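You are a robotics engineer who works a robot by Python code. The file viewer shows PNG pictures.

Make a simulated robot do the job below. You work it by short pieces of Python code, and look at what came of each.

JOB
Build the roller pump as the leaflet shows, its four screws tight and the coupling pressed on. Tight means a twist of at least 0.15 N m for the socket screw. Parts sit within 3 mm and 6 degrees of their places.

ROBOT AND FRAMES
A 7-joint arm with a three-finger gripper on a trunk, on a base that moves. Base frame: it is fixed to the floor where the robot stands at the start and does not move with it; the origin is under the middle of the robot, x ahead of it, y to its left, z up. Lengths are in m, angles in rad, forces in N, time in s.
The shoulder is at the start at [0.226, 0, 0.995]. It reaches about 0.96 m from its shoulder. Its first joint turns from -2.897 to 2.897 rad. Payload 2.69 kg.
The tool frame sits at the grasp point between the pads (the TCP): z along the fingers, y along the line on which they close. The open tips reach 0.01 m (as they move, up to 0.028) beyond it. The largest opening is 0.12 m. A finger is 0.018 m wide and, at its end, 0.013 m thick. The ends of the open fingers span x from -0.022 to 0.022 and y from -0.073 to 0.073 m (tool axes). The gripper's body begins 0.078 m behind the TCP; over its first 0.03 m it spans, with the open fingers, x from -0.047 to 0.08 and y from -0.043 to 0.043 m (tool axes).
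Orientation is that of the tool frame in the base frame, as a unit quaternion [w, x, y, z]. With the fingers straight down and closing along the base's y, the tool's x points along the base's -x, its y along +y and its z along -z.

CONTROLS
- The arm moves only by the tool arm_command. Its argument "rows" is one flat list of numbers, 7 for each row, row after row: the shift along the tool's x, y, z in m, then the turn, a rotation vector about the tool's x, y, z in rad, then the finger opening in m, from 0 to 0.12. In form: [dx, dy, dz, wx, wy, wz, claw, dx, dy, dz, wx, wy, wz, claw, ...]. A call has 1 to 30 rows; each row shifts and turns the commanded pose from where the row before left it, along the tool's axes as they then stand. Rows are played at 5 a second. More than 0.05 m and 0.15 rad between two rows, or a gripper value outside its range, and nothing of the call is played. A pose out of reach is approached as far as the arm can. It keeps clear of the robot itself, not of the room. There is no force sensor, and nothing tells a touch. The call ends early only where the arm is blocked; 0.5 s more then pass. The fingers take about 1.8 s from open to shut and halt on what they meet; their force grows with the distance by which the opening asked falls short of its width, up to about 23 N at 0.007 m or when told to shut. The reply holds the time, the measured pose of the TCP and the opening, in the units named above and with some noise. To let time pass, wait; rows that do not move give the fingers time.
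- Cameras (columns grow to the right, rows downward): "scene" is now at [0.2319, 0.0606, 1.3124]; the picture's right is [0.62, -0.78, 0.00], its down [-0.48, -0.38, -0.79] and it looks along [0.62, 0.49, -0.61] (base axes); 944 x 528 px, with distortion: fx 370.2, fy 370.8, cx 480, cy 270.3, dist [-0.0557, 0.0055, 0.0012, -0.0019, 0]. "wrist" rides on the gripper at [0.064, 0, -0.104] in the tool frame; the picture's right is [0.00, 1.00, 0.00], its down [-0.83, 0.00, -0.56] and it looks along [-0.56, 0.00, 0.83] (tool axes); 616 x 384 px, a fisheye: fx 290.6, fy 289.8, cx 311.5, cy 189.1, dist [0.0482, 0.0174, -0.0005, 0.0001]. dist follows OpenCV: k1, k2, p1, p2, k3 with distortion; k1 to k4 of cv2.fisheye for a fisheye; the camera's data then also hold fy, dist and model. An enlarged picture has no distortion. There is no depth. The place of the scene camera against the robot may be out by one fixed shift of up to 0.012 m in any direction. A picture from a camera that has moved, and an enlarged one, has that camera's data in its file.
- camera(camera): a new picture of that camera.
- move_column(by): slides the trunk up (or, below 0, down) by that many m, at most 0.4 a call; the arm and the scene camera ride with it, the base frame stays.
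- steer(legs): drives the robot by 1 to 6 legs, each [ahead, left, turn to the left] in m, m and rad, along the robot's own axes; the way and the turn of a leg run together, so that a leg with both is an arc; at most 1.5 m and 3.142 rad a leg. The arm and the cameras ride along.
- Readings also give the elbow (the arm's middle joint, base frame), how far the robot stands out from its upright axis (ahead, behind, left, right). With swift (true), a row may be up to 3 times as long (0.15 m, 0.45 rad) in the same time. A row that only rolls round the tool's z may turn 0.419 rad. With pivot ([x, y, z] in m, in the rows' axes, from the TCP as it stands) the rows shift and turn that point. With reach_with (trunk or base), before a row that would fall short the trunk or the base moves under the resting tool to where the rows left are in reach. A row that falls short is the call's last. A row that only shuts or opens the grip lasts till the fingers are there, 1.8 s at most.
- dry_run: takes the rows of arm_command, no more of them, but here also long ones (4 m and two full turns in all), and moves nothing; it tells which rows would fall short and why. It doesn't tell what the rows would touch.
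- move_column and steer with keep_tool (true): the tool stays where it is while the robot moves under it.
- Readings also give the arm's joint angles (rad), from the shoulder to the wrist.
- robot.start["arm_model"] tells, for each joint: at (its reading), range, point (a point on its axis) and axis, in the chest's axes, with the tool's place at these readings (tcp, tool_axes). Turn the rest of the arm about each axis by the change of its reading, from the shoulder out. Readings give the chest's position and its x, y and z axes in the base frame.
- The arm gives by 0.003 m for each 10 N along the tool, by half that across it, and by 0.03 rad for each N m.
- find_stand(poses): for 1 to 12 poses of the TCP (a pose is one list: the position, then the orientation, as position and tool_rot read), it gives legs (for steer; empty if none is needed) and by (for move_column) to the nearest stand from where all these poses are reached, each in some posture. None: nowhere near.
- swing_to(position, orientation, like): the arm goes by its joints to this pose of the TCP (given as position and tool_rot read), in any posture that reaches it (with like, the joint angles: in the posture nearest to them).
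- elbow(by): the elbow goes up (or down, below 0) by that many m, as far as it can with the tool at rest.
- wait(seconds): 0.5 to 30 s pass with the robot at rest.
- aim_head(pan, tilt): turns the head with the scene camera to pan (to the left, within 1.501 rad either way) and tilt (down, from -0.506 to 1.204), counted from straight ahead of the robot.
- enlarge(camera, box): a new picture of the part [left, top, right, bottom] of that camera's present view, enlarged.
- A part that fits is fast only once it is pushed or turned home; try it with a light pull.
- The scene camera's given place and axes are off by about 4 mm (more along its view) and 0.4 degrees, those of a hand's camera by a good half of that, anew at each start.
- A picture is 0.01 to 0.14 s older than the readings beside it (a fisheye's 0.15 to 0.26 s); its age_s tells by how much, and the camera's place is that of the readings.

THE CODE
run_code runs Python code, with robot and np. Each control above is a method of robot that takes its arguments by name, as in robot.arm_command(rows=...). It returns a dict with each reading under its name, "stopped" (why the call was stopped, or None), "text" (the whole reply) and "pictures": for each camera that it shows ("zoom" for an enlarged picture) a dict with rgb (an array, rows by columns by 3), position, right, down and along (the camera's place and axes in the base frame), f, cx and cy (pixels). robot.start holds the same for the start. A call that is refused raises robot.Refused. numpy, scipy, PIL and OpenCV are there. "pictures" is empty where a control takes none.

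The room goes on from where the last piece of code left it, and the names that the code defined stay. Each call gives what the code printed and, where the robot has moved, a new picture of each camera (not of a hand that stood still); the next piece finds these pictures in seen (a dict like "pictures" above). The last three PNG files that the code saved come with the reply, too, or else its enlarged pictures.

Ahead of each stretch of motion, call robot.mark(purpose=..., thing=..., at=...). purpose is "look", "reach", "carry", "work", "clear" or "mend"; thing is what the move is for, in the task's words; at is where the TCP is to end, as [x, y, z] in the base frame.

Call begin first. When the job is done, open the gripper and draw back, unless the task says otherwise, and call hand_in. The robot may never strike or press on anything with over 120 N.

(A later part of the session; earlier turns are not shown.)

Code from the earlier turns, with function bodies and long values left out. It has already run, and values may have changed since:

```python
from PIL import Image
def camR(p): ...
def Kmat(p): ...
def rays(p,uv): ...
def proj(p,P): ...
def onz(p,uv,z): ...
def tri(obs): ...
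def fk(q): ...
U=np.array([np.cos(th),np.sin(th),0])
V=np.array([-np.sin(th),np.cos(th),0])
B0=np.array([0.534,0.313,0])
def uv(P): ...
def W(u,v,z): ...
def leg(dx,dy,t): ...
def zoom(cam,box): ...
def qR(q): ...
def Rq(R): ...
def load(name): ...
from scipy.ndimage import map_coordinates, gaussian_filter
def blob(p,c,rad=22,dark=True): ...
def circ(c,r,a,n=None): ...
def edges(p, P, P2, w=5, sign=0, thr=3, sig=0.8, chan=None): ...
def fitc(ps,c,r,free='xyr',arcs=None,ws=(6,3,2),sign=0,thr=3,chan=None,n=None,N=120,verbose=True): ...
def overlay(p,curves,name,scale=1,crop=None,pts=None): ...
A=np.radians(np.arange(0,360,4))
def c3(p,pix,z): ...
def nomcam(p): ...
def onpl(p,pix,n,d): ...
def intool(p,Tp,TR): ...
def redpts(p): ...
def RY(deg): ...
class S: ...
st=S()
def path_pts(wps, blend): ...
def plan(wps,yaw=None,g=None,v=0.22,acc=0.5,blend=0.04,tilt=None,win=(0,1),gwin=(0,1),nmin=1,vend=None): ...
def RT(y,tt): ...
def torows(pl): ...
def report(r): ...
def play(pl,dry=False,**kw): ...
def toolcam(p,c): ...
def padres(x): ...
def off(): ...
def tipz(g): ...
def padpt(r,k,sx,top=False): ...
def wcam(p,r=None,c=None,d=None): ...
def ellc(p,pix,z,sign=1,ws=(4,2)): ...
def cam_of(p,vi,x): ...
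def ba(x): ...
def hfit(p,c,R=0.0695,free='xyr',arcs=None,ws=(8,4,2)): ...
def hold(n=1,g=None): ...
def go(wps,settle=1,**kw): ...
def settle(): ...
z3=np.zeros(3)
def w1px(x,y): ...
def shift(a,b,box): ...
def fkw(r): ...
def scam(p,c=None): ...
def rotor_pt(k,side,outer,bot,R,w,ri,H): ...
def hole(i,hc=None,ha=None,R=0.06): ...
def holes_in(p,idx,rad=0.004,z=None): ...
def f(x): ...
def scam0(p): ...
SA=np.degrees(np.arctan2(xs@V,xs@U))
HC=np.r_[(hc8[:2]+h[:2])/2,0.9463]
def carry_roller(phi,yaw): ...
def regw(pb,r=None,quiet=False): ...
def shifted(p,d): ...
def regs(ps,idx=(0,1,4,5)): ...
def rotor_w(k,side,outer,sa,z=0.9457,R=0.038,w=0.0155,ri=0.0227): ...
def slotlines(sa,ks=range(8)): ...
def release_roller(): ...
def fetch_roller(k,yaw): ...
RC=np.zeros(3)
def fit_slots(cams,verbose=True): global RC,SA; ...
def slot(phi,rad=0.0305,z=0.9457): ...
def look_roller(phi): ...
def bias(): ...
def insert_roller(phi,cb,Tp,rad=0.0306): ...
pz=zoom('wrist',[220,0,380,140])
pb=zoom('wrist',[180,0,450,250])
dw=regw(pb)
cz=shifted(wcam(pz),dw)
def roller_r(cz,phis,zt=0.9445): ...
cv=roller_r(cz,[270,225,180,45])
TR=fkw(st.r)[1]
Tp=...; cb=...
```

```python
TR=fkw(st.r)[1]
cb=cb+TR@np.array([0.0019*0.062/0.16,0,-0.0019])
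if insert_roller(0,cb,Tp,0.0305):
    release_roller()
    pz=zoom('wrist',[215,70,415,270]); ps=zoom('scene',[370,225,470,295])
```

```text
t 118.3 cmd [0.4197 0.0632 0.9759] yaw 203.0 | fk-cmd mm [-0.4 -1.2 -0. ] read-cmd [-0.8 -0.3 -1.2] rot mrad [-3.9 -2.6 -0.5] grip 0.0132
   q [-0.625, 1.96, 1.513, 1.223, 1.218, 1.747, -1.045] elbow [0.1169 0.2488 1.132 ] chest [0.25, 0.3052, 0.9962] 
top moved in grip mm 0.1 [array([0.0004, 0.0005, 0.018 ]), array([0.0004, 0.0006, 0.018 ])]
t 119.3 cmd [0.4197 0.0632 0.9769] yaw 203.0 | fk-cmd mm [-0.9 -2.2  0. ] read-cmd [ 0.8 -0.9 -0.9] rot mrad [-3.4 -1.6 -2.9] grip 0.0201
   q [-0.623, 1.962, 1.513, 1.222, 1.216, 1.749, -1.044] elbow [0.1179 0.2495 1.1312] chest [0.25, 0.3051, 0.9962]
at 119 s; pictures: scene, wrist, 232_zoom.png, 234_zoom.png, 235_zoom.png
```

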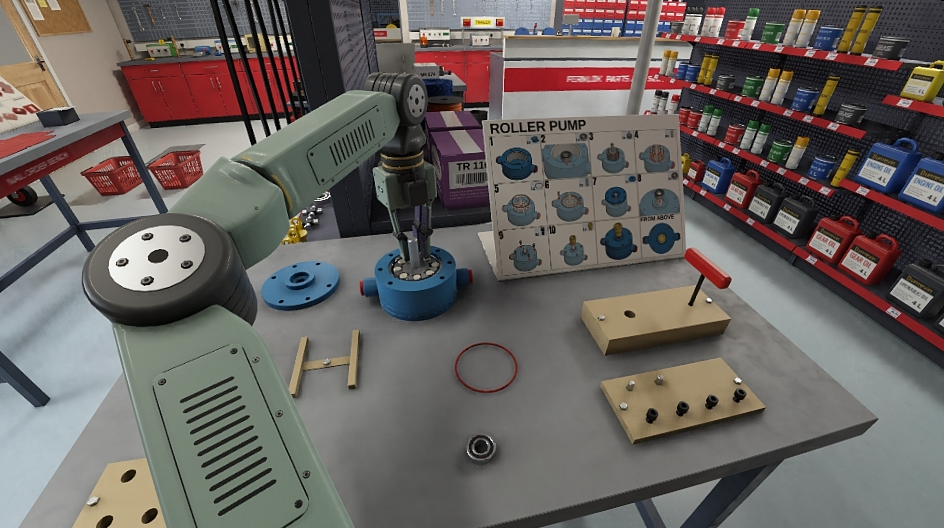

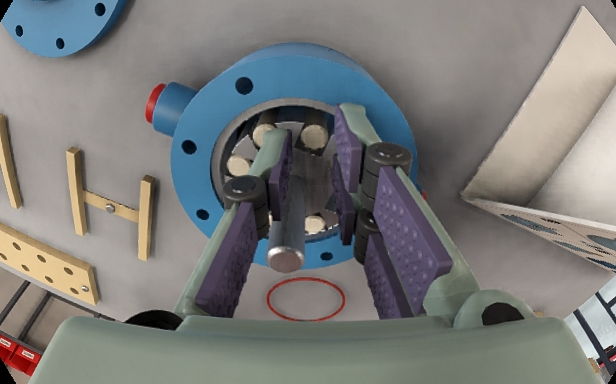

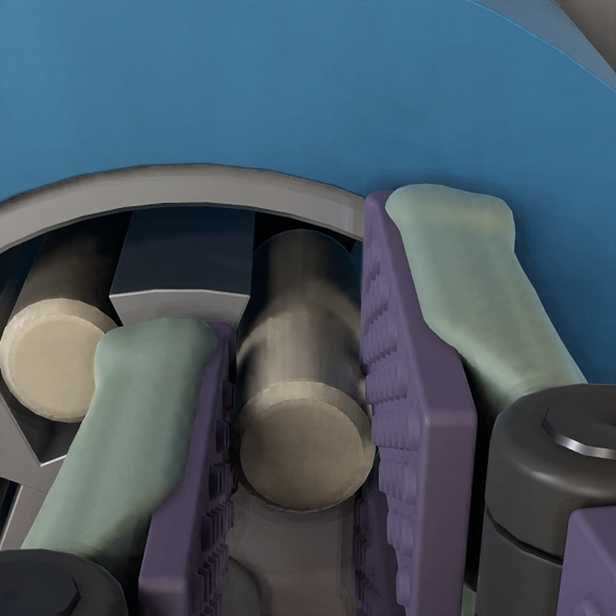

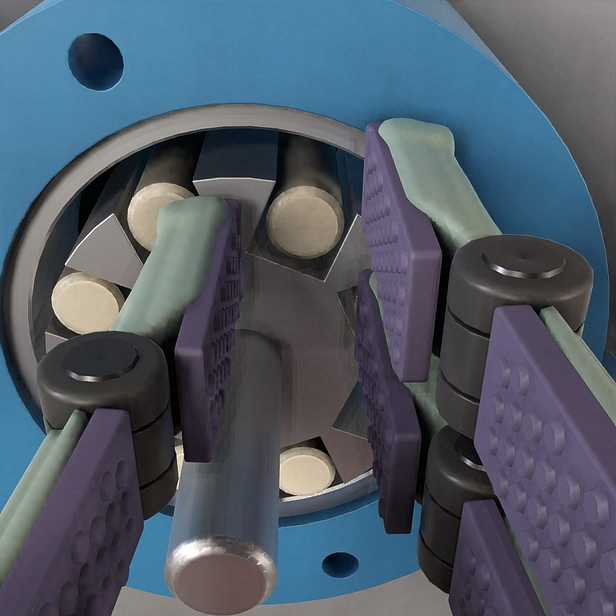

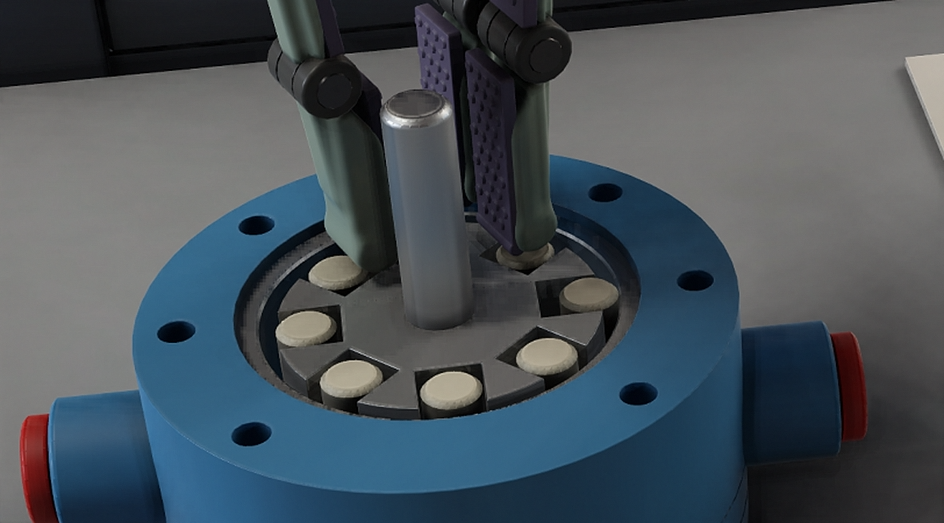

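```python
pb=zoom('wrist',[160,20,470,290]); dw=regw(pb); Tp,TR=fkw(st.r); Tp=Tp+dw
sh=HC+RC*0.7; d=sh-(Tp+TR@[0,0.0003,0]); d[2]=0; dt=TR.T@d; print(dt)
tg=st.p+d+bias(); tg[2]=0.995
robot.mark(purpose='mend',thing='rotor (turn it to seat a roller)',at=tg.tolist())
w1_=st.p+TR@[0,dt[1],0]; w1_[2]=0.99
r=go([w1_,tg],g=0.03,v=0.06,blend=0.005,settle=3)
pz=zoom('wrist',[215,50,415,250]); pb=zoom('wrist',[170,0,460,260]); dw=regw(pb); Tp,TR=fkw(st.r); Tp=Tp+dw
cz=shifted(wcam(pz),dw); fit_slots([cz]); print('shaft in tool',TR.T@(HC+RC-Tp))
```

```text
uvz [0.391  0.0615 0.9457] r 0.07000 n 81 med 0.11 inl 0.99
[-0.026  -0.0117 -0.    ]
t 121.0 cmd [0.391  0.0633 0.995 ] yaw 203.0 | fk-cmd mm [-0.7 -2.2  0.2] read-cmd [ 0.1 -2.   0.2] rot mrad [-3.9 -2.  -1.4] grip 0.03
   q [-0.693, 1.997, 1.466, 1.33, 1.173, 1.759, -1.101] elbow [0.1028 0.2642 1.1489] chest [0.25, 0.3051, 0.9962] 
uvz [0.3911 0.0622 0.9458] r 0.07000 n 88 med 0.07 inl 0.99
slots: angle 0.20, centre mm [-0.62 -0.06] n 103 inl 0.70
shaft in tool [ 0.0006 -0.0012  0.0493]
at 121 s; pictures: scene, wrist, 237_zoom.png, 239_zoom.png, 240_zoom.png
```

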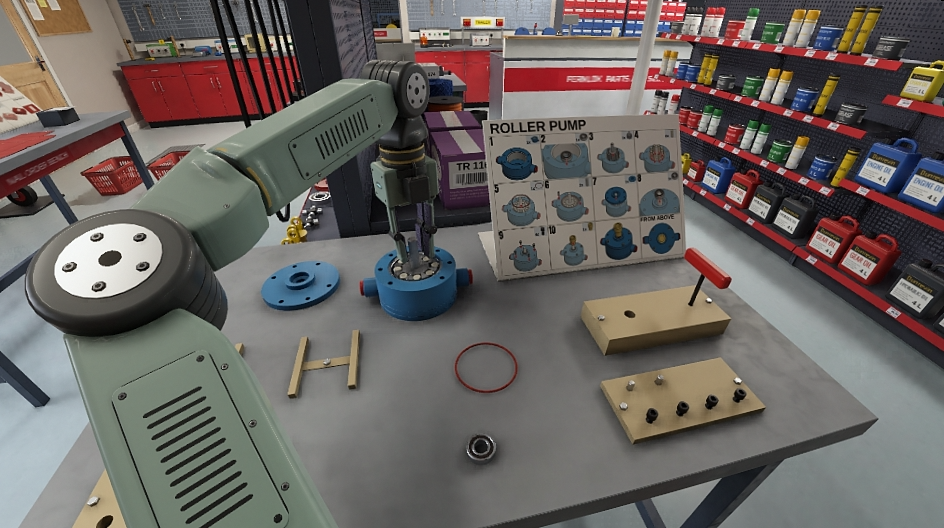

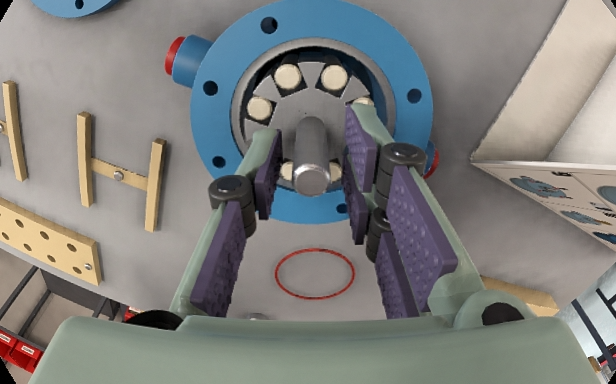

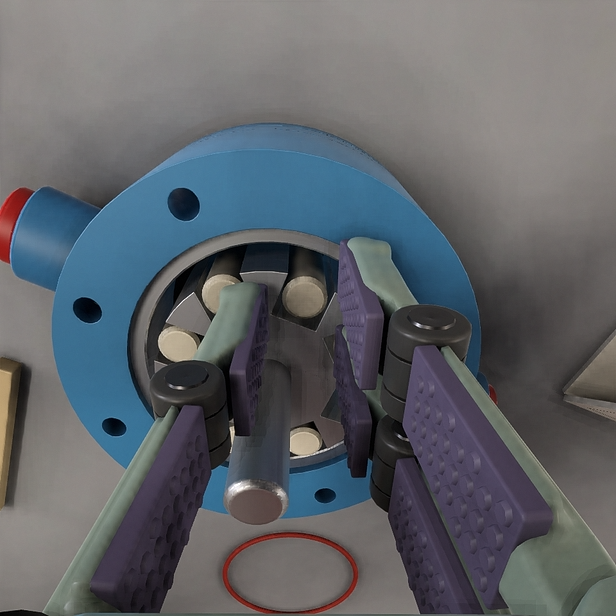

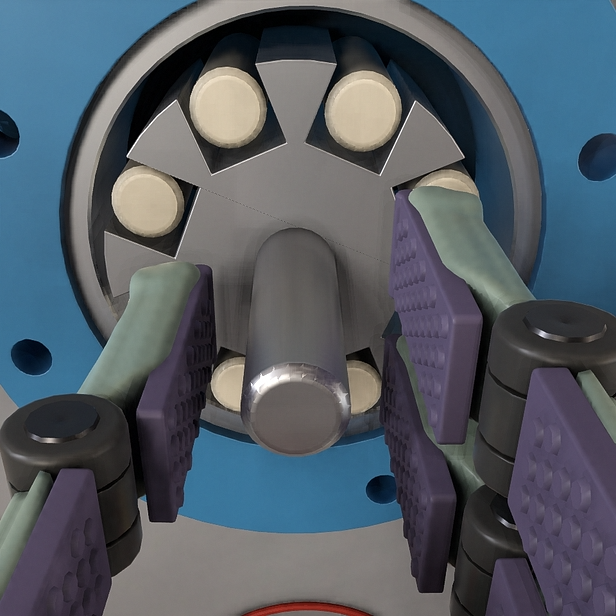

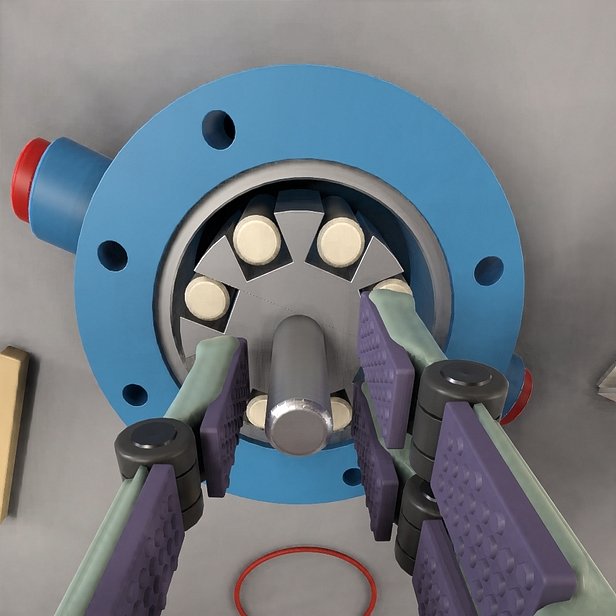

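```python
d=HC+RC*0.3-(Tp+TR@[0,0.0002,0]); d[2]=0; p1=st.p+d; print(uv(B0+d))
r=play([(p1,203,z3,0.03)]+[(p1,203,z3,0.0105)]*3)
n=12; f_=np.arange(1,n+1)/n; f_=f_-np.sin(2*np.pi*f_)/(2*np.pi)*0.5
pl=[(p1,203-91.6*a,z3,0.0105) for a in f_]
print(np.abs(np.diff([203]+[p[1] for p in pl])).max())
r=play(pl+[pl[-1]]*3)
pz=zoom('wrist',[215,30,415,230]); pb=zoom('wrist',[170,0,460,260]); ps=zoom('scene',[370,225,470,295]); dw=regw(pb)
cz=shifted(wcam(pz),dw); SA=180-1.4; fit_slots([cz])
```

```text
[0.0006 0.0013 0.    ]
t 122.3 cmd [0.3916 0.0646 0.995 ] yaw 203.0 | fk-cmd mm [-1.2 -2.1 -0.1] read-cmd [-0.1 -0.5 -0.3] rot mrad [-2.3 -3.7 -0.8] grip 0.0158
   q [-0.696, 1.997, 1.466, 1.332, 1.175, 1.758, -1.1] elbow [0.1002 0.2673 1.1459] chest [0.2502, 0.3051, 0.9961] 
11.277981530137737
t 125.4 cmd [0.3916 0.0646 0.995 ] yaw 111.4 | fk-cmd mm [-0.9 -1.1  0.4] read-cmd [-0.1 -0.5  0.2] rot mrad [4.2 1.7 3.2] grip 0.0147
   q [-0.672, 1.897, 1.344, 1.323, 1.3, 1.864, 0.464] elbow [0.1123 0.2657 1.1193] chest [0.25, 0.3051, 0.9961] 
uvz [0.3909 0.062  0.9457] r 0.07000 n 92 med 0.11 inl 1.00
slots: angle -7.15, centre mm [-0.26  0.51] n 22 inl 1.00
at 126 s; pictures: scene, wrist, 244_zoom.png, 245_zoom.png, 246_zoom.png
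```

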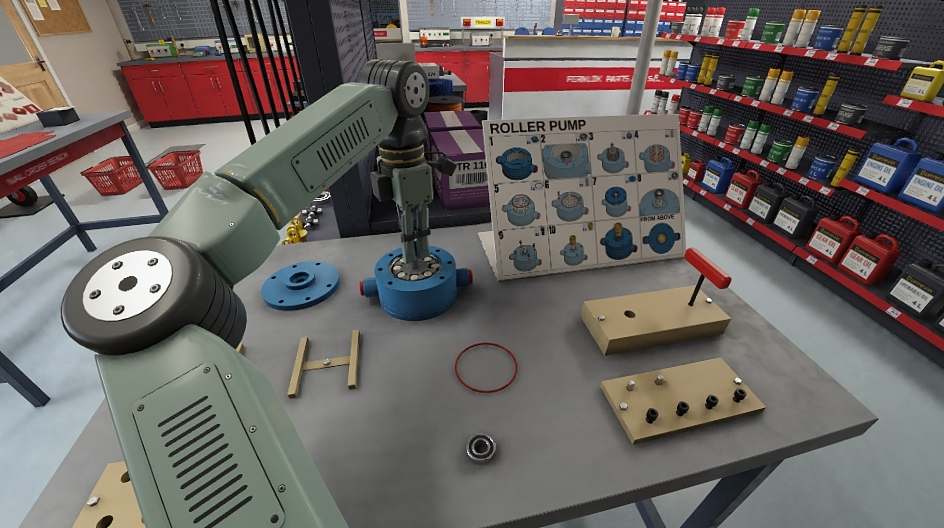

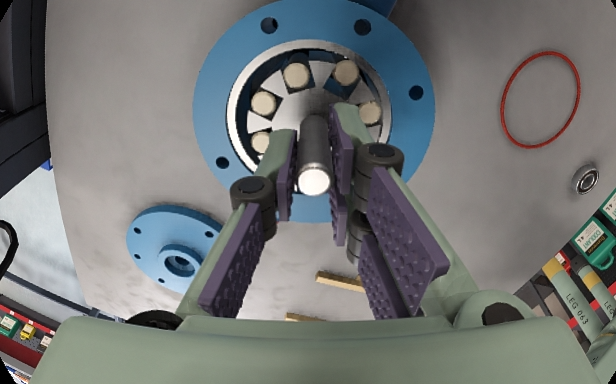

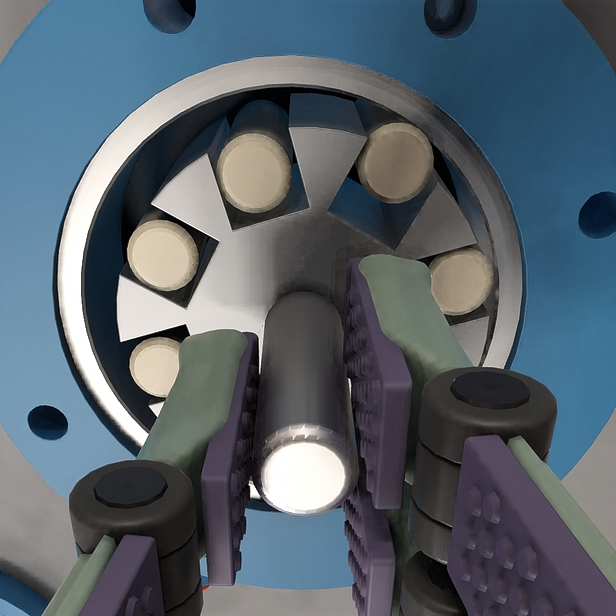

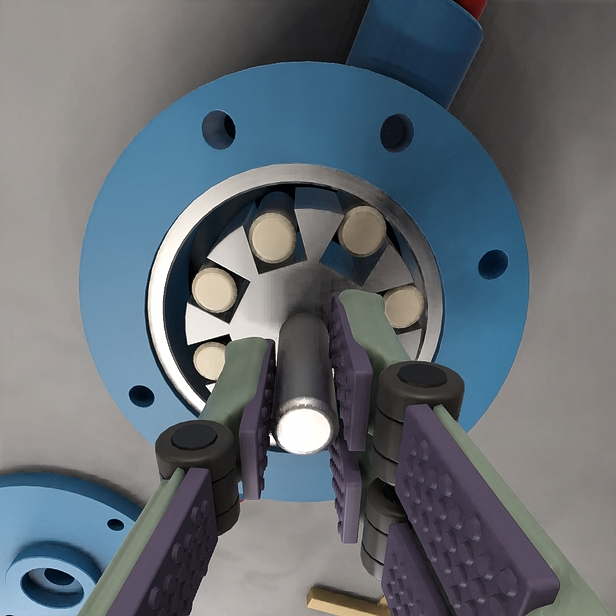

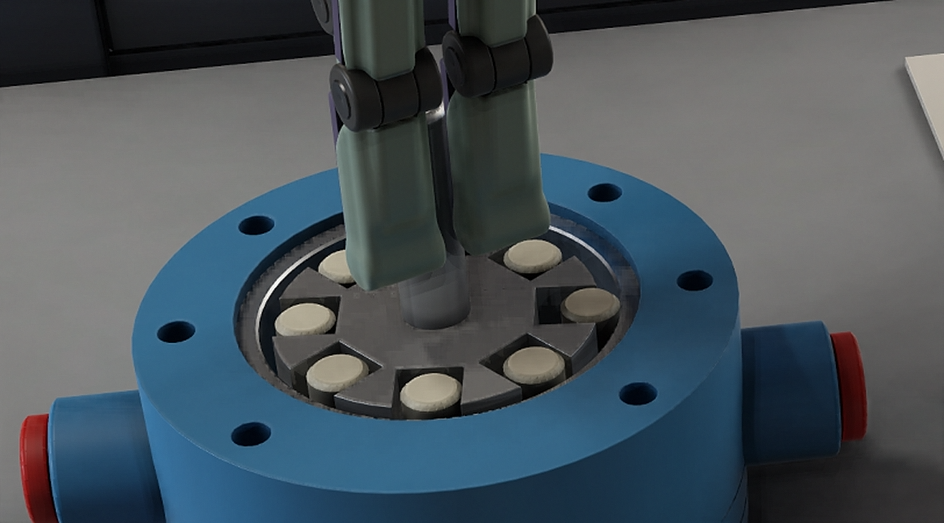

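```python
SA=180-7.15; fit_slots([cz]); fit_slots([cz])
cv=roller_r(cz,[225,270,315,0])
pq=zoom('wrist',[262,45,364,147])
im=pq['rgb'].astype(float).mean(2); hp=im-gaussian_filter(im,3); Image.fromarray(np.clip(128+hp*12,0,255).astype(np.uint8)).save('a.png')
im=load('239_zoom')['rgb'].astype(float).mean(2); hp=im-gaussian_filter(im,3); Image.fromarray(np.clip(128+hp*12,0,255).astype(np.uint8)).save('b.png')
Image.fromarray(pq['rgb']).save('c.png')
```

```text
slots: angle -7.02, centre mm [-0.37  0.6 ] n 104 inl 0.87
slots: angle -7.02, centre mm [-0.37  0.6 ] n 104 inl 0.87
225 r mm 32.2 angle -141.8
270 r mm 35.5 angle -96.5
315 r mm 30.9 angle -50.6
0 r mm 31.2 angle -5.3
at 126 s; pictures: a.png, b.png, c.png
```

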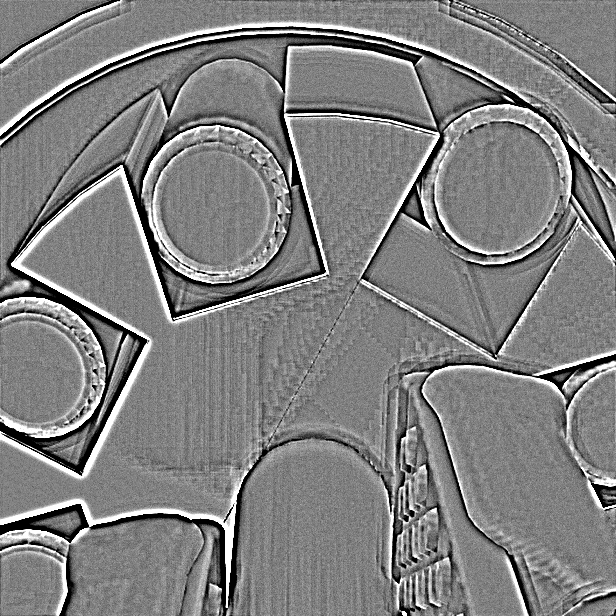

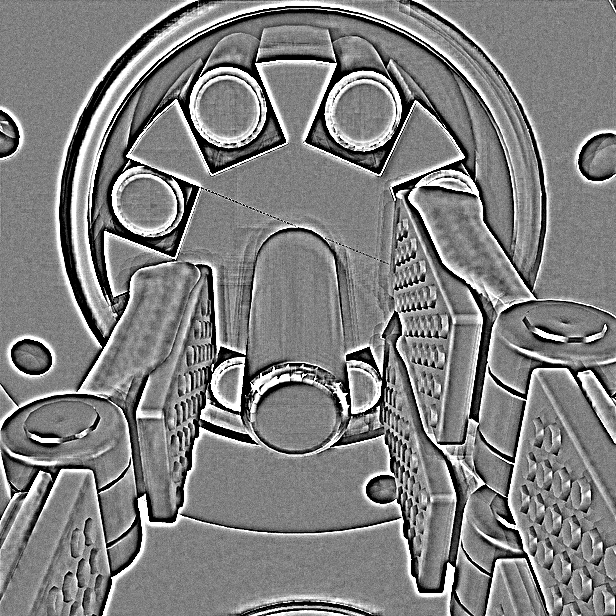

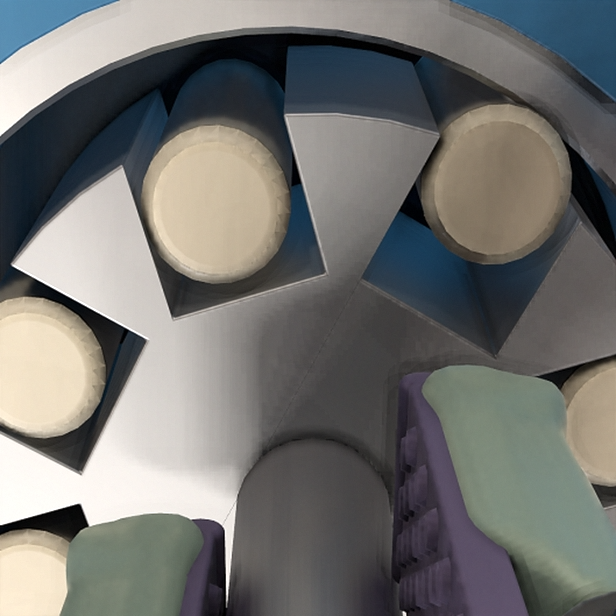

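```python
p0=st.p.copy()-0.0004*V; y0=st.yaw
pl=[(p0,y0,z3,0.004)]*2
n=10
for i in range(1,n+1): pl.append((p0+[0,0,0.006*i/n],y0-40*i/n,z3,0.004))
r=play(pl+[pl[-1]]*3)
pz=zoom('wrist',[215,30,415,230]); pb=zoom('wrist',[170,0,460,260]); ps=zoom('scene',[370,225,470,295]); dw=regw(pb)
im=pz['rgb'].astype(float).mean(2); hp=im-gaussian_filter(im,3); Image.fromarray(np.clip(128+hp*12,0,255).astype(np.uint8)).save('a.png')
Image.fromarray(pz['rgb']).save('b.png'); Image.fromarray(ps['rgb']).save('c.png')
```

```text
t 129.2 cmd [0.3916 0.0642 1.001 ] yaw 71.4 | fk-cmd mm [-0.3 -0.9 -5.5] read-cmd [ 1.7  0.4 -5.3] rot mrad [-1.2 -0.5 -1.8] grip 0.0147
   q [-0.672, 1.89, 1.335, 1.323, 1.306, 1.866, 1.166] elbow [0.1154 0.2699 1.1196] chest [0.2512, 0.3044, 0.997] 
uvz [0.3899 0.0616 0.9437] r 0.07000 n 93 med 0.08 inl 1.00
at 129 s; pictures: scene, wrist, a.png, b.png, c.png
```

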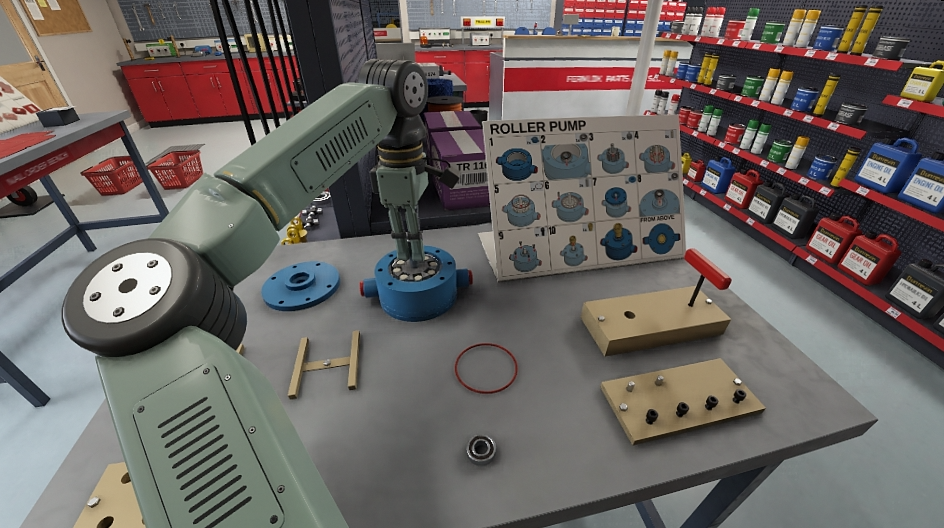

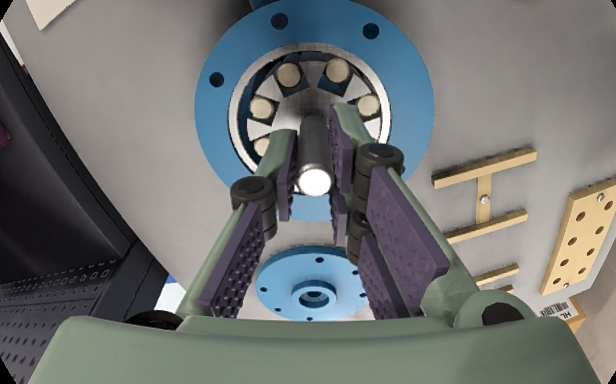

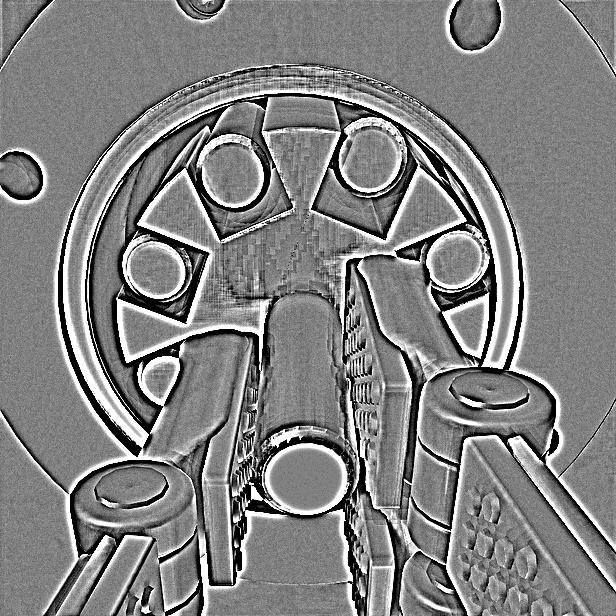

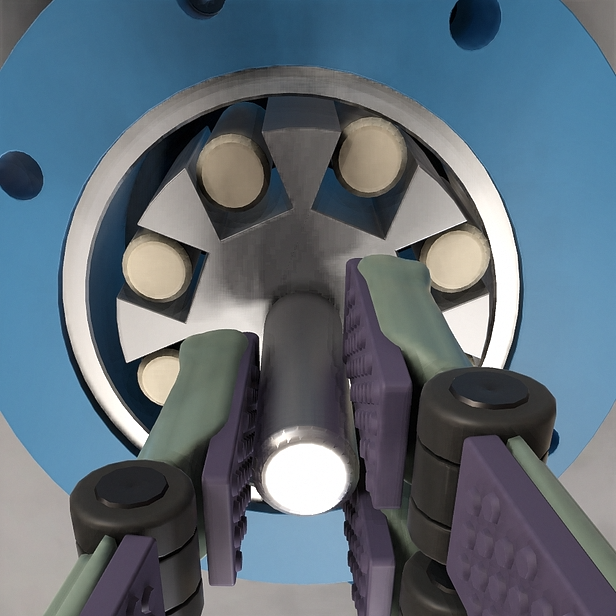

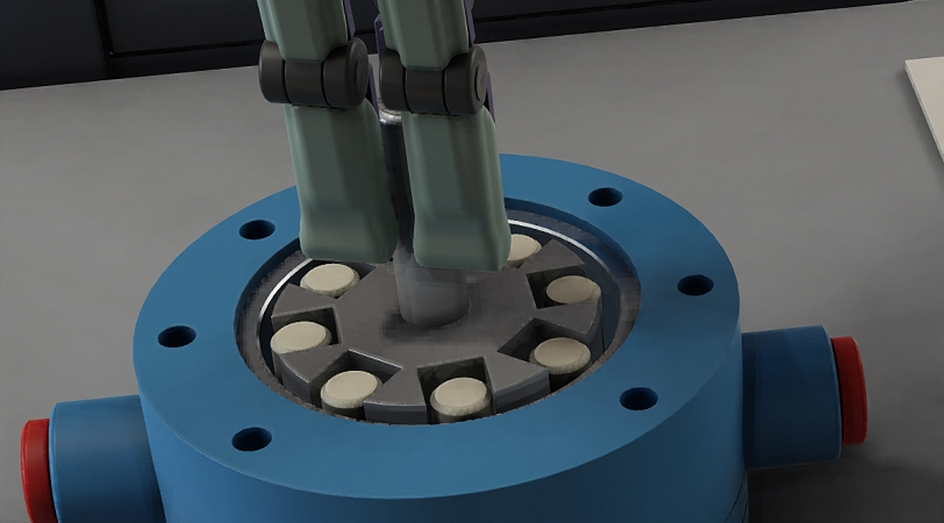

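```python
cz=shifted(wcam(pz),dw)
def rotor_w(k,side,outer,sa,z=None,R=0.038,w=0.0155,ri=0.0227):
    z=ZR if z is None else z
    a=np.radians(sa+45*k); rr=np.sqrt(R*R-w*w/4) if outer else ri
    return np.r_[HC[:2],z]+(rr*np.cos(a)-side*w/2*np.sin(a))*U+(rr*np.sin(a)+side*w/2*np.cos(a))*V
ZR=0.9457+0.0022
SA=180-41; fit_slots([cz]); fit_slots([cz]); fit_slots([cz])
overlay(cz,[slotlines(SA-180)+RC],'a.png',1.2)
cv=roller_r(cz,[225,270,315,0])
```

```text
slots: angle -40.25, centre mm [0.68 0.91] n 94 inl 0.91
slots: angle -40.25, centre mm [0.68 0.91] n 94 inl 0.91
slots: angle -40.25, centre mm [0.68 0.91] n 94 inl 0.91
225 r mm 33.0 angle -174.8
270 r mm 34.2 angle -129.5
315 r mm 32.5 angle -85.3
0 r mm 31.4 angle -39.1
at 129 s; pictures: a.png
```

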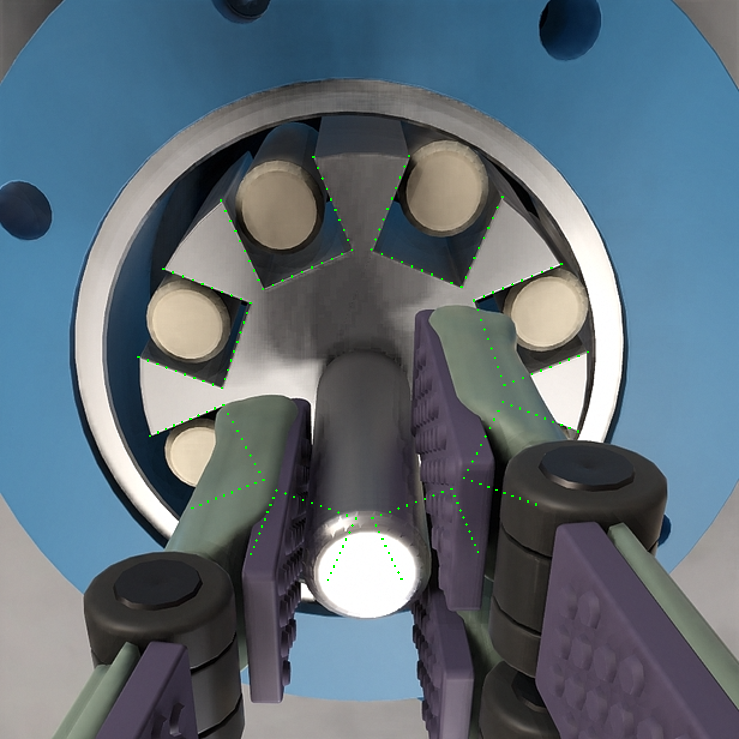

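```python
p0=st.p.copy(); y0=st.yaw; n=11; pl=[]
for i in range(1,n+1):
    a=i/n; dz=np.interp(a,[0,0.45,1],[0,0.002,-0.003])
    pl.append((p0+[0,0,dz]-a*(0.0005*U+0.0005*V),y0-51.2*a,z3,0.004))
e=pl[-1]; pl+=[(e[0]-[0,0,0.003],e[1],z3,0.004)]*4
r=play(pl)
pz=zoom('wrist',[215,30,415,230]); pb=zoom('wrist',[170,0,460,260]); ps=zoom('scene',[370,225,470,295]); dw=regw(pb)
cz=shifted(wcam(pz),dw); ZR=0.9457; SA=180-1; fit_slots([cz]); fit_slots([cz])
cv=roller_r(cz,[135,180,225,270]); overlay(cz,cv+[slotlines(SA-180)+RC],'a.png',1.2); Image.fromarray(ps['rgb']).save('c.png')
```

```text
t 132.3 cmd [0.3911 0.0637 0.995 ] yaw 20.2 | fk-cmd mm [-0.6 -2.3  1.5] read-cmd [-0.6 -0.7  0.1] rot mrad [ 1.5 -0.9  0.6] grip 0.0147
   q [-0.668, 1.887, 1.328, 1.325, 1.312, 1.873, 2.051] elbow [0.116  0.2662 1.1161] chest [0.25, 0.3056, 0.9955] 
uvz [0.3901 0.0613 0.9465] r 0.07000 n 87 med 0.14 inl 1.00
slots: angle -0.85, centre mm [-0.26  0.43] n 94 inl 0.87
slots: angle -0.85, centre mm [-0.26  0.43] n 94 inl 0.87
135 r mm 32.6 angle 134.8
180 r mm 31.6 angle 180.0
225 r mm 32.7 angle -134.4
270 r mm 32.7 angle -89.2
at 132 s; pictures: scene, wrist, a.png, c.png
```

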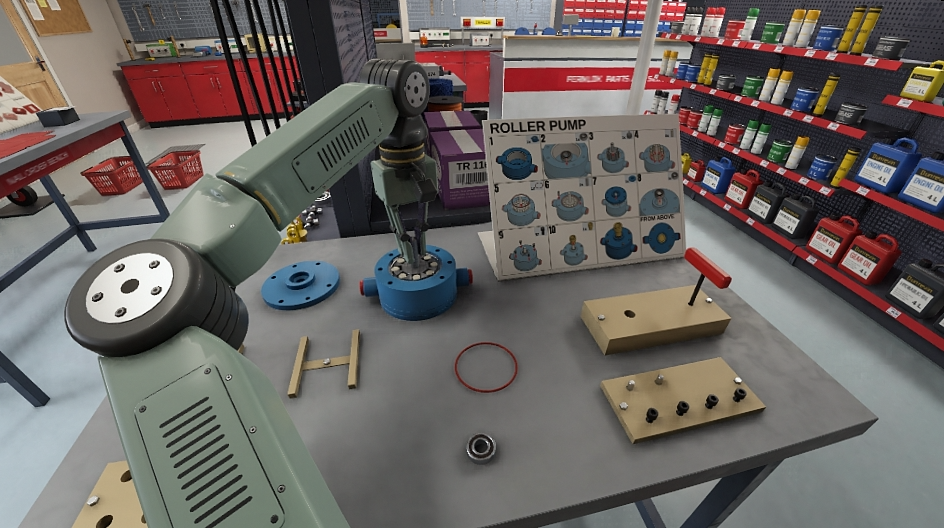

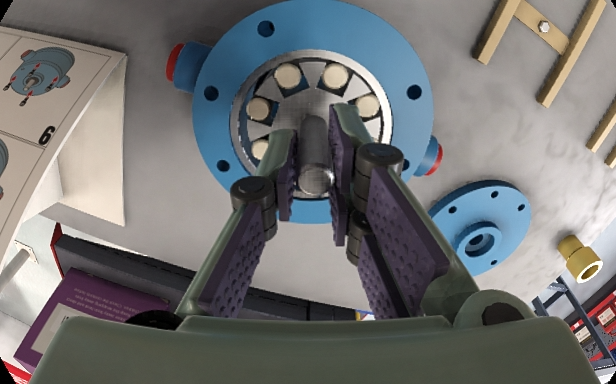

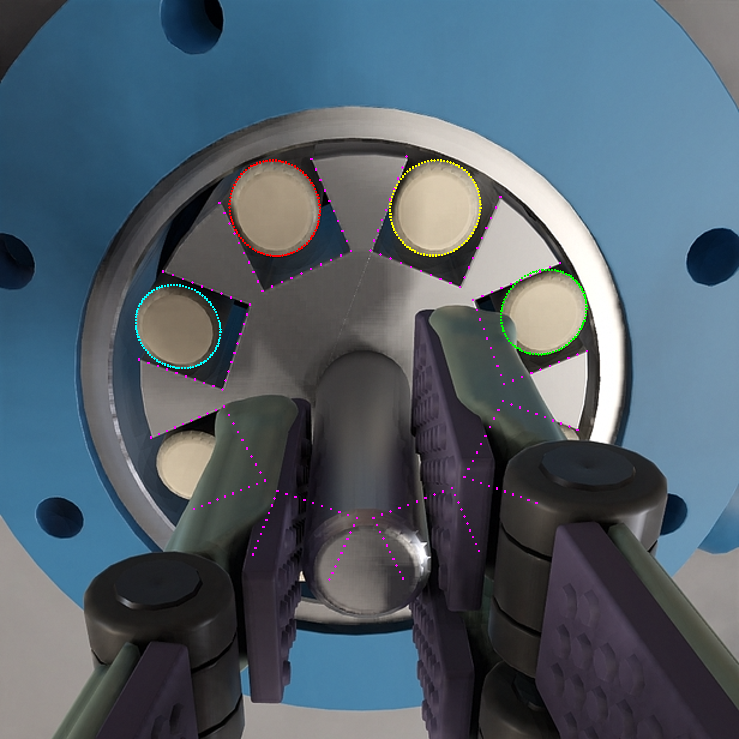

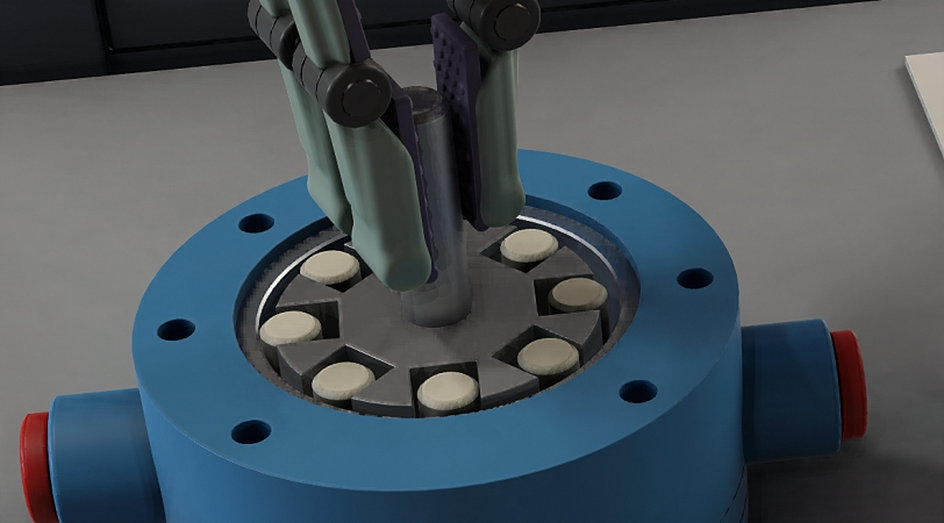

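```python
cs_=regs(ps)
cv=roller_r(cs_,[45,90,135,180,225,270,315]); overlay(cs_,cv+[slotlines(SA-180)+RC],'a.png',2,(220,180,660,440))
Zk=zoom('scene',[670,240,750,320]); Zsc=zoom('scene',[600,360,765,435])
Image.fromarray(Zk['rgb']).save('b.png'); Image.fromarray(Zsc['rgb']).save('c.png'); print(Zk['f'],Zsc['f'])
```

```text
45 r mm 34.5 angle 44.3
90 r mm 33.9 angle 88.7
135 r mm 31.7 angle 134.3
180 r mm 30.6 angle -179.6
225 r mm 32.0 angle -133.1
270 r mm 32.6 angle -87.7
315 r mm 33.9 angle -43.4
2344.5 1961.3
at 132 s; pictures: a.png, b.png, c.png
```

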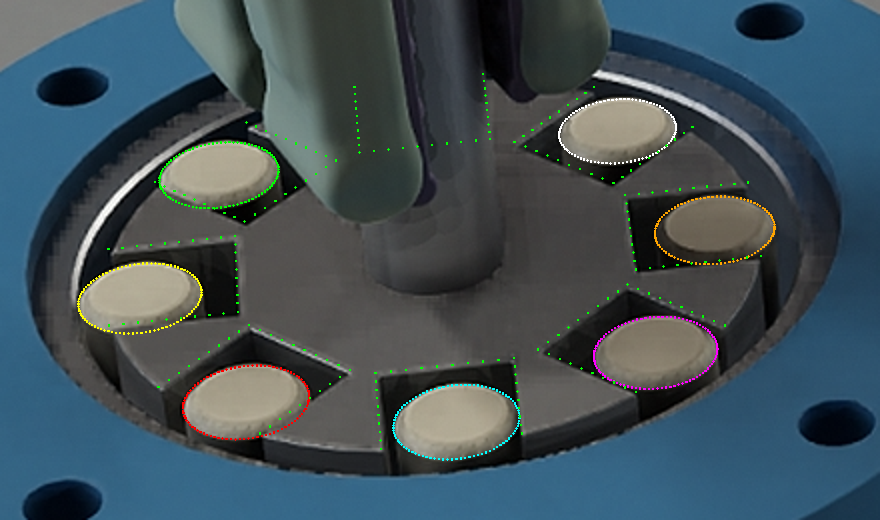

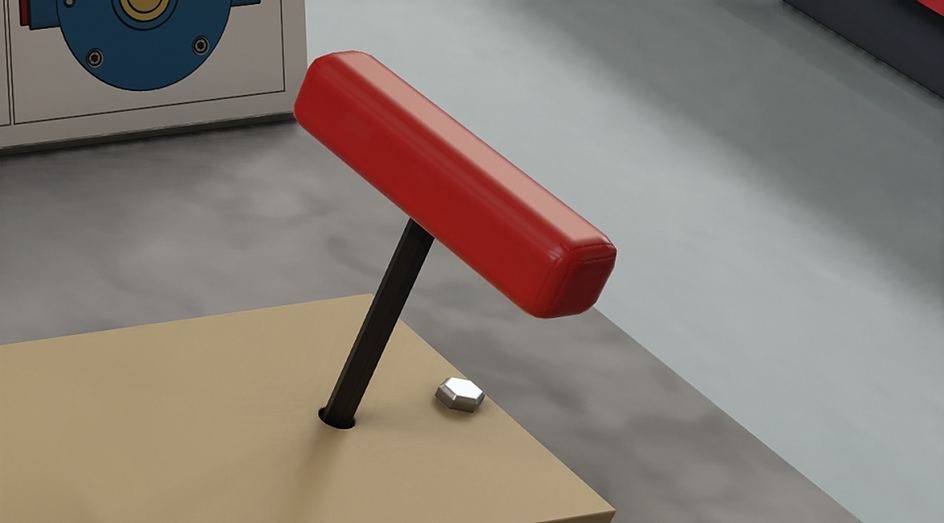

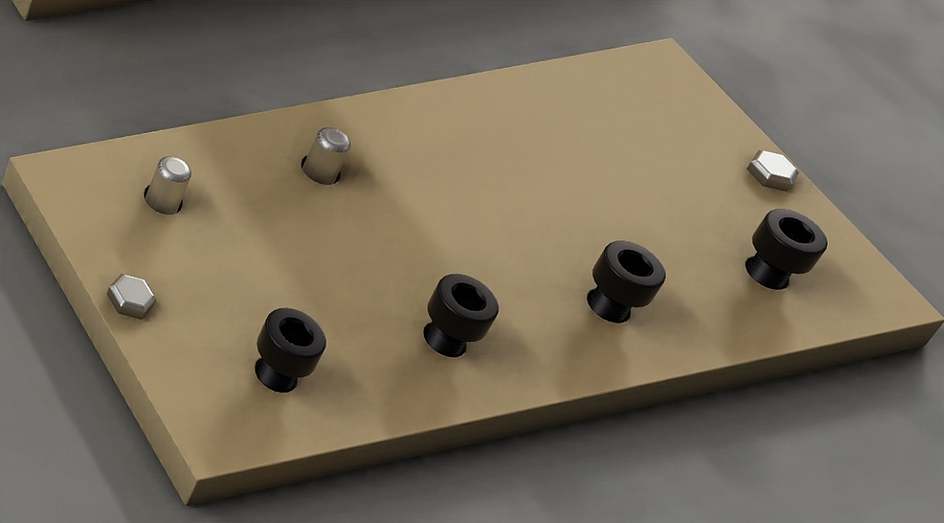

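```python
sk=scam(Zk); ss=scam(Zsc)
hk=onz(sk,[(337,418)],0.916)[0]; print('key hole',uv(hk))
def width(cam,a,b_,P):
    d=rays(cam,[a,b_]); D=np.linalg.norm(P-cam['position']); return D*np.arccos(d[0]@d[1])
def hwidth(cam,a,b_,P):  # width of an upright rod from its two edges
    d=rays(cam,[a,b_]); an=np.arctan2(d[:,1],d[:,0]); return np.linalg.norm((P-cam['position'])[:2])*abs(an[0]-an[1])
g=Zk['rgb'].astype(float).mean(2)
for y in (330,360,390):
    row=g[y,320:420]; i=np.nonzero(row<(row.min()+np.median(row))/2)[0]; print(y,i[0]+320,i[-1]+320,hwidth(sk,(i[0]+319.5,y),(i[-1]+320.5,y),hk))
ZB=0.894
print('dowel holes',uv(onz(ss,[(163,197),(321,168)],ZB)),'screw holes',uv(onz(ss,[(276,373),(444,338),(607,304),(766,272)],ZB)))
P=onz(ss,[(163,197)],ZB)[0]; print('dowel dia',hwidth(ss,(151,185),(187,185),P))
P=onz(ss,[(276,373)],ZB)[0]; print('head dia',hwidth(ss,(258,345),(326,345),P),'shank',hwidth(ss,(260,375),(298,375),P),'socket',hwidth(ss,(279,331),(313,331),P))
```

```text
key hole [ 0.2294 -0.3802  0.916 ]
330 360 392 0.006569117776730277
360 347 378 0.006431391949306232
390 333 364 0.0064956745582161425
dowel holes [[ 0.1148 -0.2054  0.894 ]
 [ 0.1146 -0.25    0.894 ]] screw holes [[ 0.065  -0.2053  0.894 ]
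 [ 0.0651 -0.2497  0.894 ]
 [ 0.0651 -0.2942  0.894 ]
 [ 0.0649 -0.3387  0.894 ]]
dowel dia 0.007571470720065499
head dia 0.01207110709775346 shank 0.006841115533595475 socket 0.006006381440282139
at 132 s; pictures: none, as the robot has not moved
```

```python
robot.mark(purpose='mend',thing='rollers (settle them in their slots)',at=st.p.tolist())
PC=W(0.3911,0.0634,0)
def swirl(sgn,ncyc,deg,rho=0.0016,z=1.0015,per=5,first=True):
    y0=st.yaw; pl=[]
    if first: pl+=[(PC+[0,0,z-0.003],y0,z3,0.004),(PC+[0,0,z],y0,z3,0.004)]
    n=ncyc*per
    for i in range(1,n+1):
        a=sgn*2*np.pi*i/per; rr=rho*(0.6 if i==1 else 1)
        pl.append((PC+[0,0,z]+rr*(np.cos(a)*U+np.sin(a)*V),y0+sgn*deg*i/n,z3,0.004))
    pl+=[(PC+[0,0,z],y0+sgn*deg,z3,0.004)]*3
    return play(pl)
def rollers_now(zr,guess):
    global ZR,SA
    pz=zoom('wrist',[215,30,415,230]); pb=zoom('wrist',[170,0,460,260]); ps=zoom('scene',[370,225,470,295]); dw=regw(pb,quiet=True)
    cz=shifted(wcam(pz),dw); ZR=zr; SA=180+guess
    for i in range(3): fit_slots([cz],verbose=i==2)
    print('wrist'); cv=roller_r(cz,[135,180,225,270],zt=0.944); overlay(cz,cv+[slotlines(SA-180)+RC],'a.png',1.2)
    cs_=regs(ps); print('scene'); cv=roller_r(cs_,[45,90,135,180,225,270,315],zt=0.944); overlay(cs_,cv+[slotlines(SA-180)+RC],'b.png',2,(220,180,660,440))
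rollers_now(0.9457,-0.85)
r=swirl(-1,5,10)
rollers_now(0.948,-10.85)
```

```text
slots: angle -0.85, centre mm [-0.26  0.43] n 94 inl 0.87
wrist
135 r mm 32.6 angle 134.5
180 r mm 31.5 angle 179.8
225 r mm 32.6 angle -134.3
270 r mm 32.8 angle -88.8
scene
45 r mm 35.1 angle 43.5
90 r mm 34.0 angle 87.5
135 r mm 31.3 angle 133.3
180 r mm 30.0 angle -179.6
225 r mm 31.6 angle -132.2
270 r mm 32.7 angle -86.5
315 r mm 34.5 angle -42.6
t 138.4 cmd [0.3911 0.0634 1.0015] yaw 10.2 | fk-cmd mm [-1.  -0.8 -2.2] read-cmd [ 0.8  0.2 -3.7] rot mrad [-3.4 -0.3  2. ] grip 0.0147
   q [-0.668, 1.88, 1.312, 1.321, 1.319, 1.885, 2.225] elbow [0.1155 0.2664 1.1153] chest [0.2495, 0.3051, 0.9957] 
slots: angle -10.27, centre mm [-0.09  0.63] n 94 inl 0.73
wrist
135 r mm 32.2 angle 124.0
180 r mm 31.1 angle 170.1
225 r mm 32.5 angle -143.7
270 r mm 32.1 angle -98.3
scene
45 r mm 34.6 angle 32.1
90 r mm 33.8 angle 75.9
135 r mm 31.1 angle 122.4
180 r mm 29.5 angle 169.7
225 r mm 31.3 angle -142.8
270 r mm 31.8 angle -95.9
315 r mm 33.9 angle -52.7
at 138 s; pictures: scene, wrist, a.png, b.png
```

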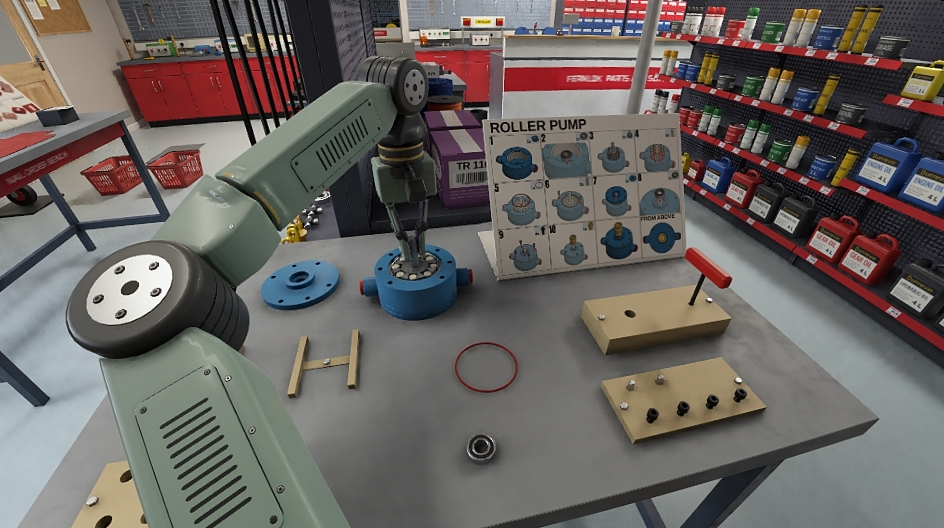

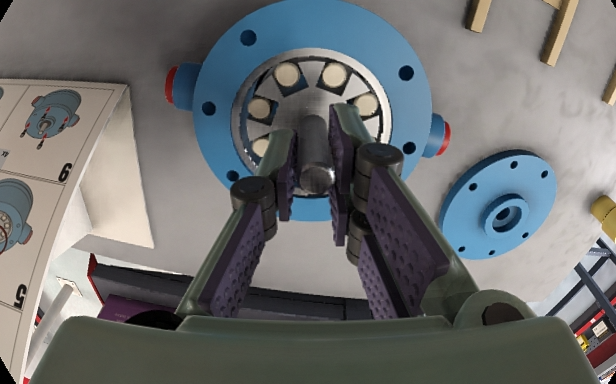

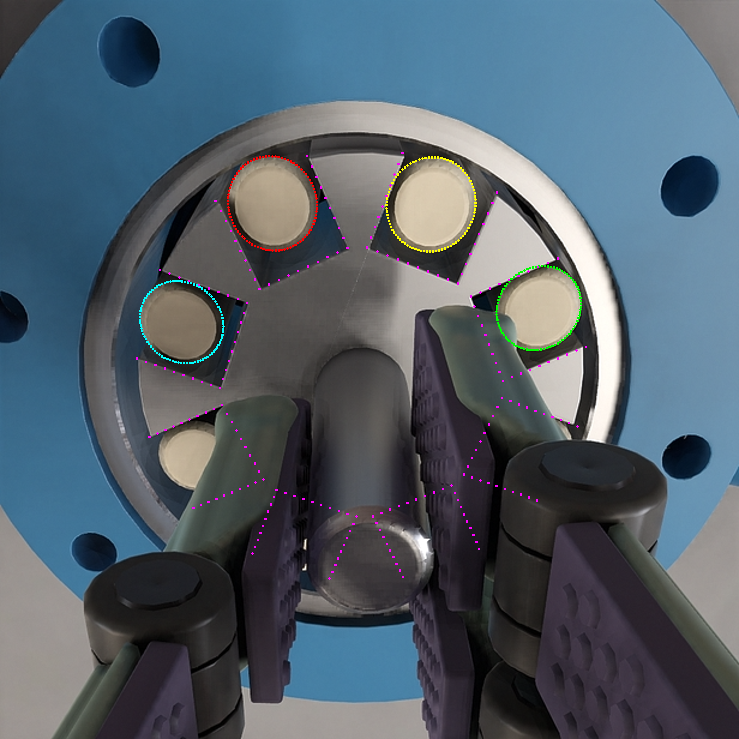

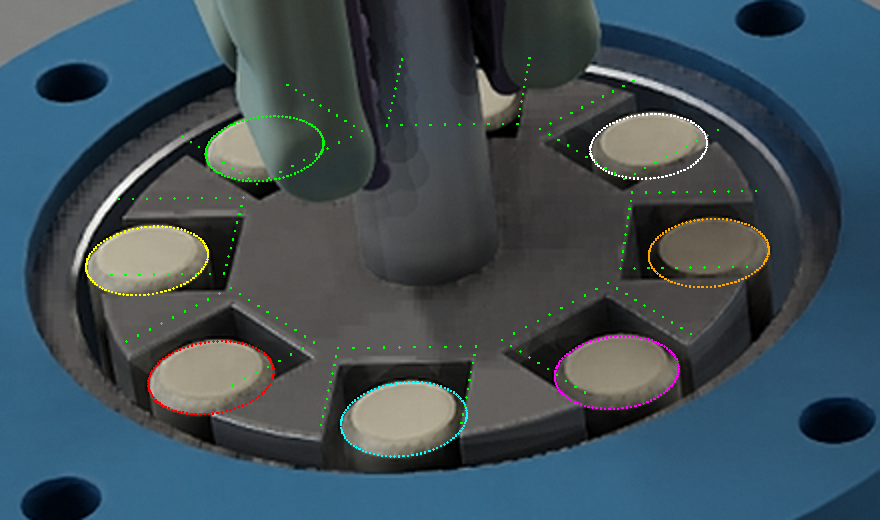

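```python
def rollers_now(zr,guess,zt=0.9455):
    global ZR,SA
    pz=zoom('wrist',[215,30,415,230]); pb=zoom('wrist',[170,0,460,260]); ps=zoom('scene',[370,225,470,295]); dw=regw(pb,quiet=True)
    cz=shifted(wcam(pz),dw); Tp,TR=fkw(st.r); ZR=zr if zr else (Tp+dw)[2]-ZRT; SA=180+guess; print('tool z',(Tp+dw)[2],'rotor top',ZR)
    for i in range(3): fit_slots([cz],verbose=i==2)
    print('wrist'); cv=roller_r(cz,[135,180,225,270],zt=zt); overlay(cz,cv+[slotlines(SA-180)+RC],'a.png',1.2)
    cs_=regs(ps); print('scene'); cv=roller_r(cs_,[45,90,135,180,225,270,315],zt=zt); overlay(cs_,cv+[slotlines(SA-180)+RC],'b.png',2,(220,180,660,440))
    return (Tp+dw)[2]
ZRT=rollers_now(0.9459,-10.3)-0.9459
PC=W(0.3911,0.0630,0)
r=swirl(1,7,10.5,rho=0.002,z=1.0055)
rollers_now(None,-0.5)
```

```text
tool z 0.9983769622526182 rotor top 0.9459
slots: angle -10.22, centre mm [0.54 0.84] n 94 inl 0.82
wrist
135 r mm 32.3 angle 126.1
180 r mm 31.9 angle 171.1
225 r mm 33.3 angle -144.4
270 r mm 32.2 angle -100.3
scene
45 r mm 32.0 angle 34.4
90 r mm 32.9 angle 80.5
135 r mm 32.4 angle 126.8
180 r mm 32.1 angle 171.0
225 r mm 33.6 angle -145.4
270 r mm 33.4 angle -98.9
315 r mm 32.3 angle -56.9
t 147.5 cmd [0.3911 0.063  1.0055] yaw 20.7 | fk-cmd mm [-0.8 -2.8  2. ] read-cmd [ 1.6 -1.5  0. ] rot mrad [-0.7 -3.9  3.1] grip 0.0147
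   q [-0.661, 1.902, 1.319, 1.307, 1.304, 1.885, 2.044] elbow [0.1189 0.2624 1.1191] chest [0.2496, 0.305, 0.9957] 
tool z 1.0065924723359936 rotor top 0.9541155100833754
slots: angle -0.71, centre mm [-0.54 -0.94] n 99 inl 0.54
wrist
135 r mm 32.6 angle 133.6
180 r mm 30.4 angle 177.6
225 r mm 30.5 angle -133.7
270 r mm 30.1 angle -91.3
scene
45 r mm 33.6 angle 44.2
90 r mm 34.2 angle 88.6
135 r mm 32.3 angle 133.1
180 r mm 30.6 angle 177.9
225 r mm 30.7 angle -136.6
270 r mm 29.9 angle -89.9
315 r mm 31.0 angle -44.3
at 148 s; pictures: scene, wrist, a.png, b.png
```

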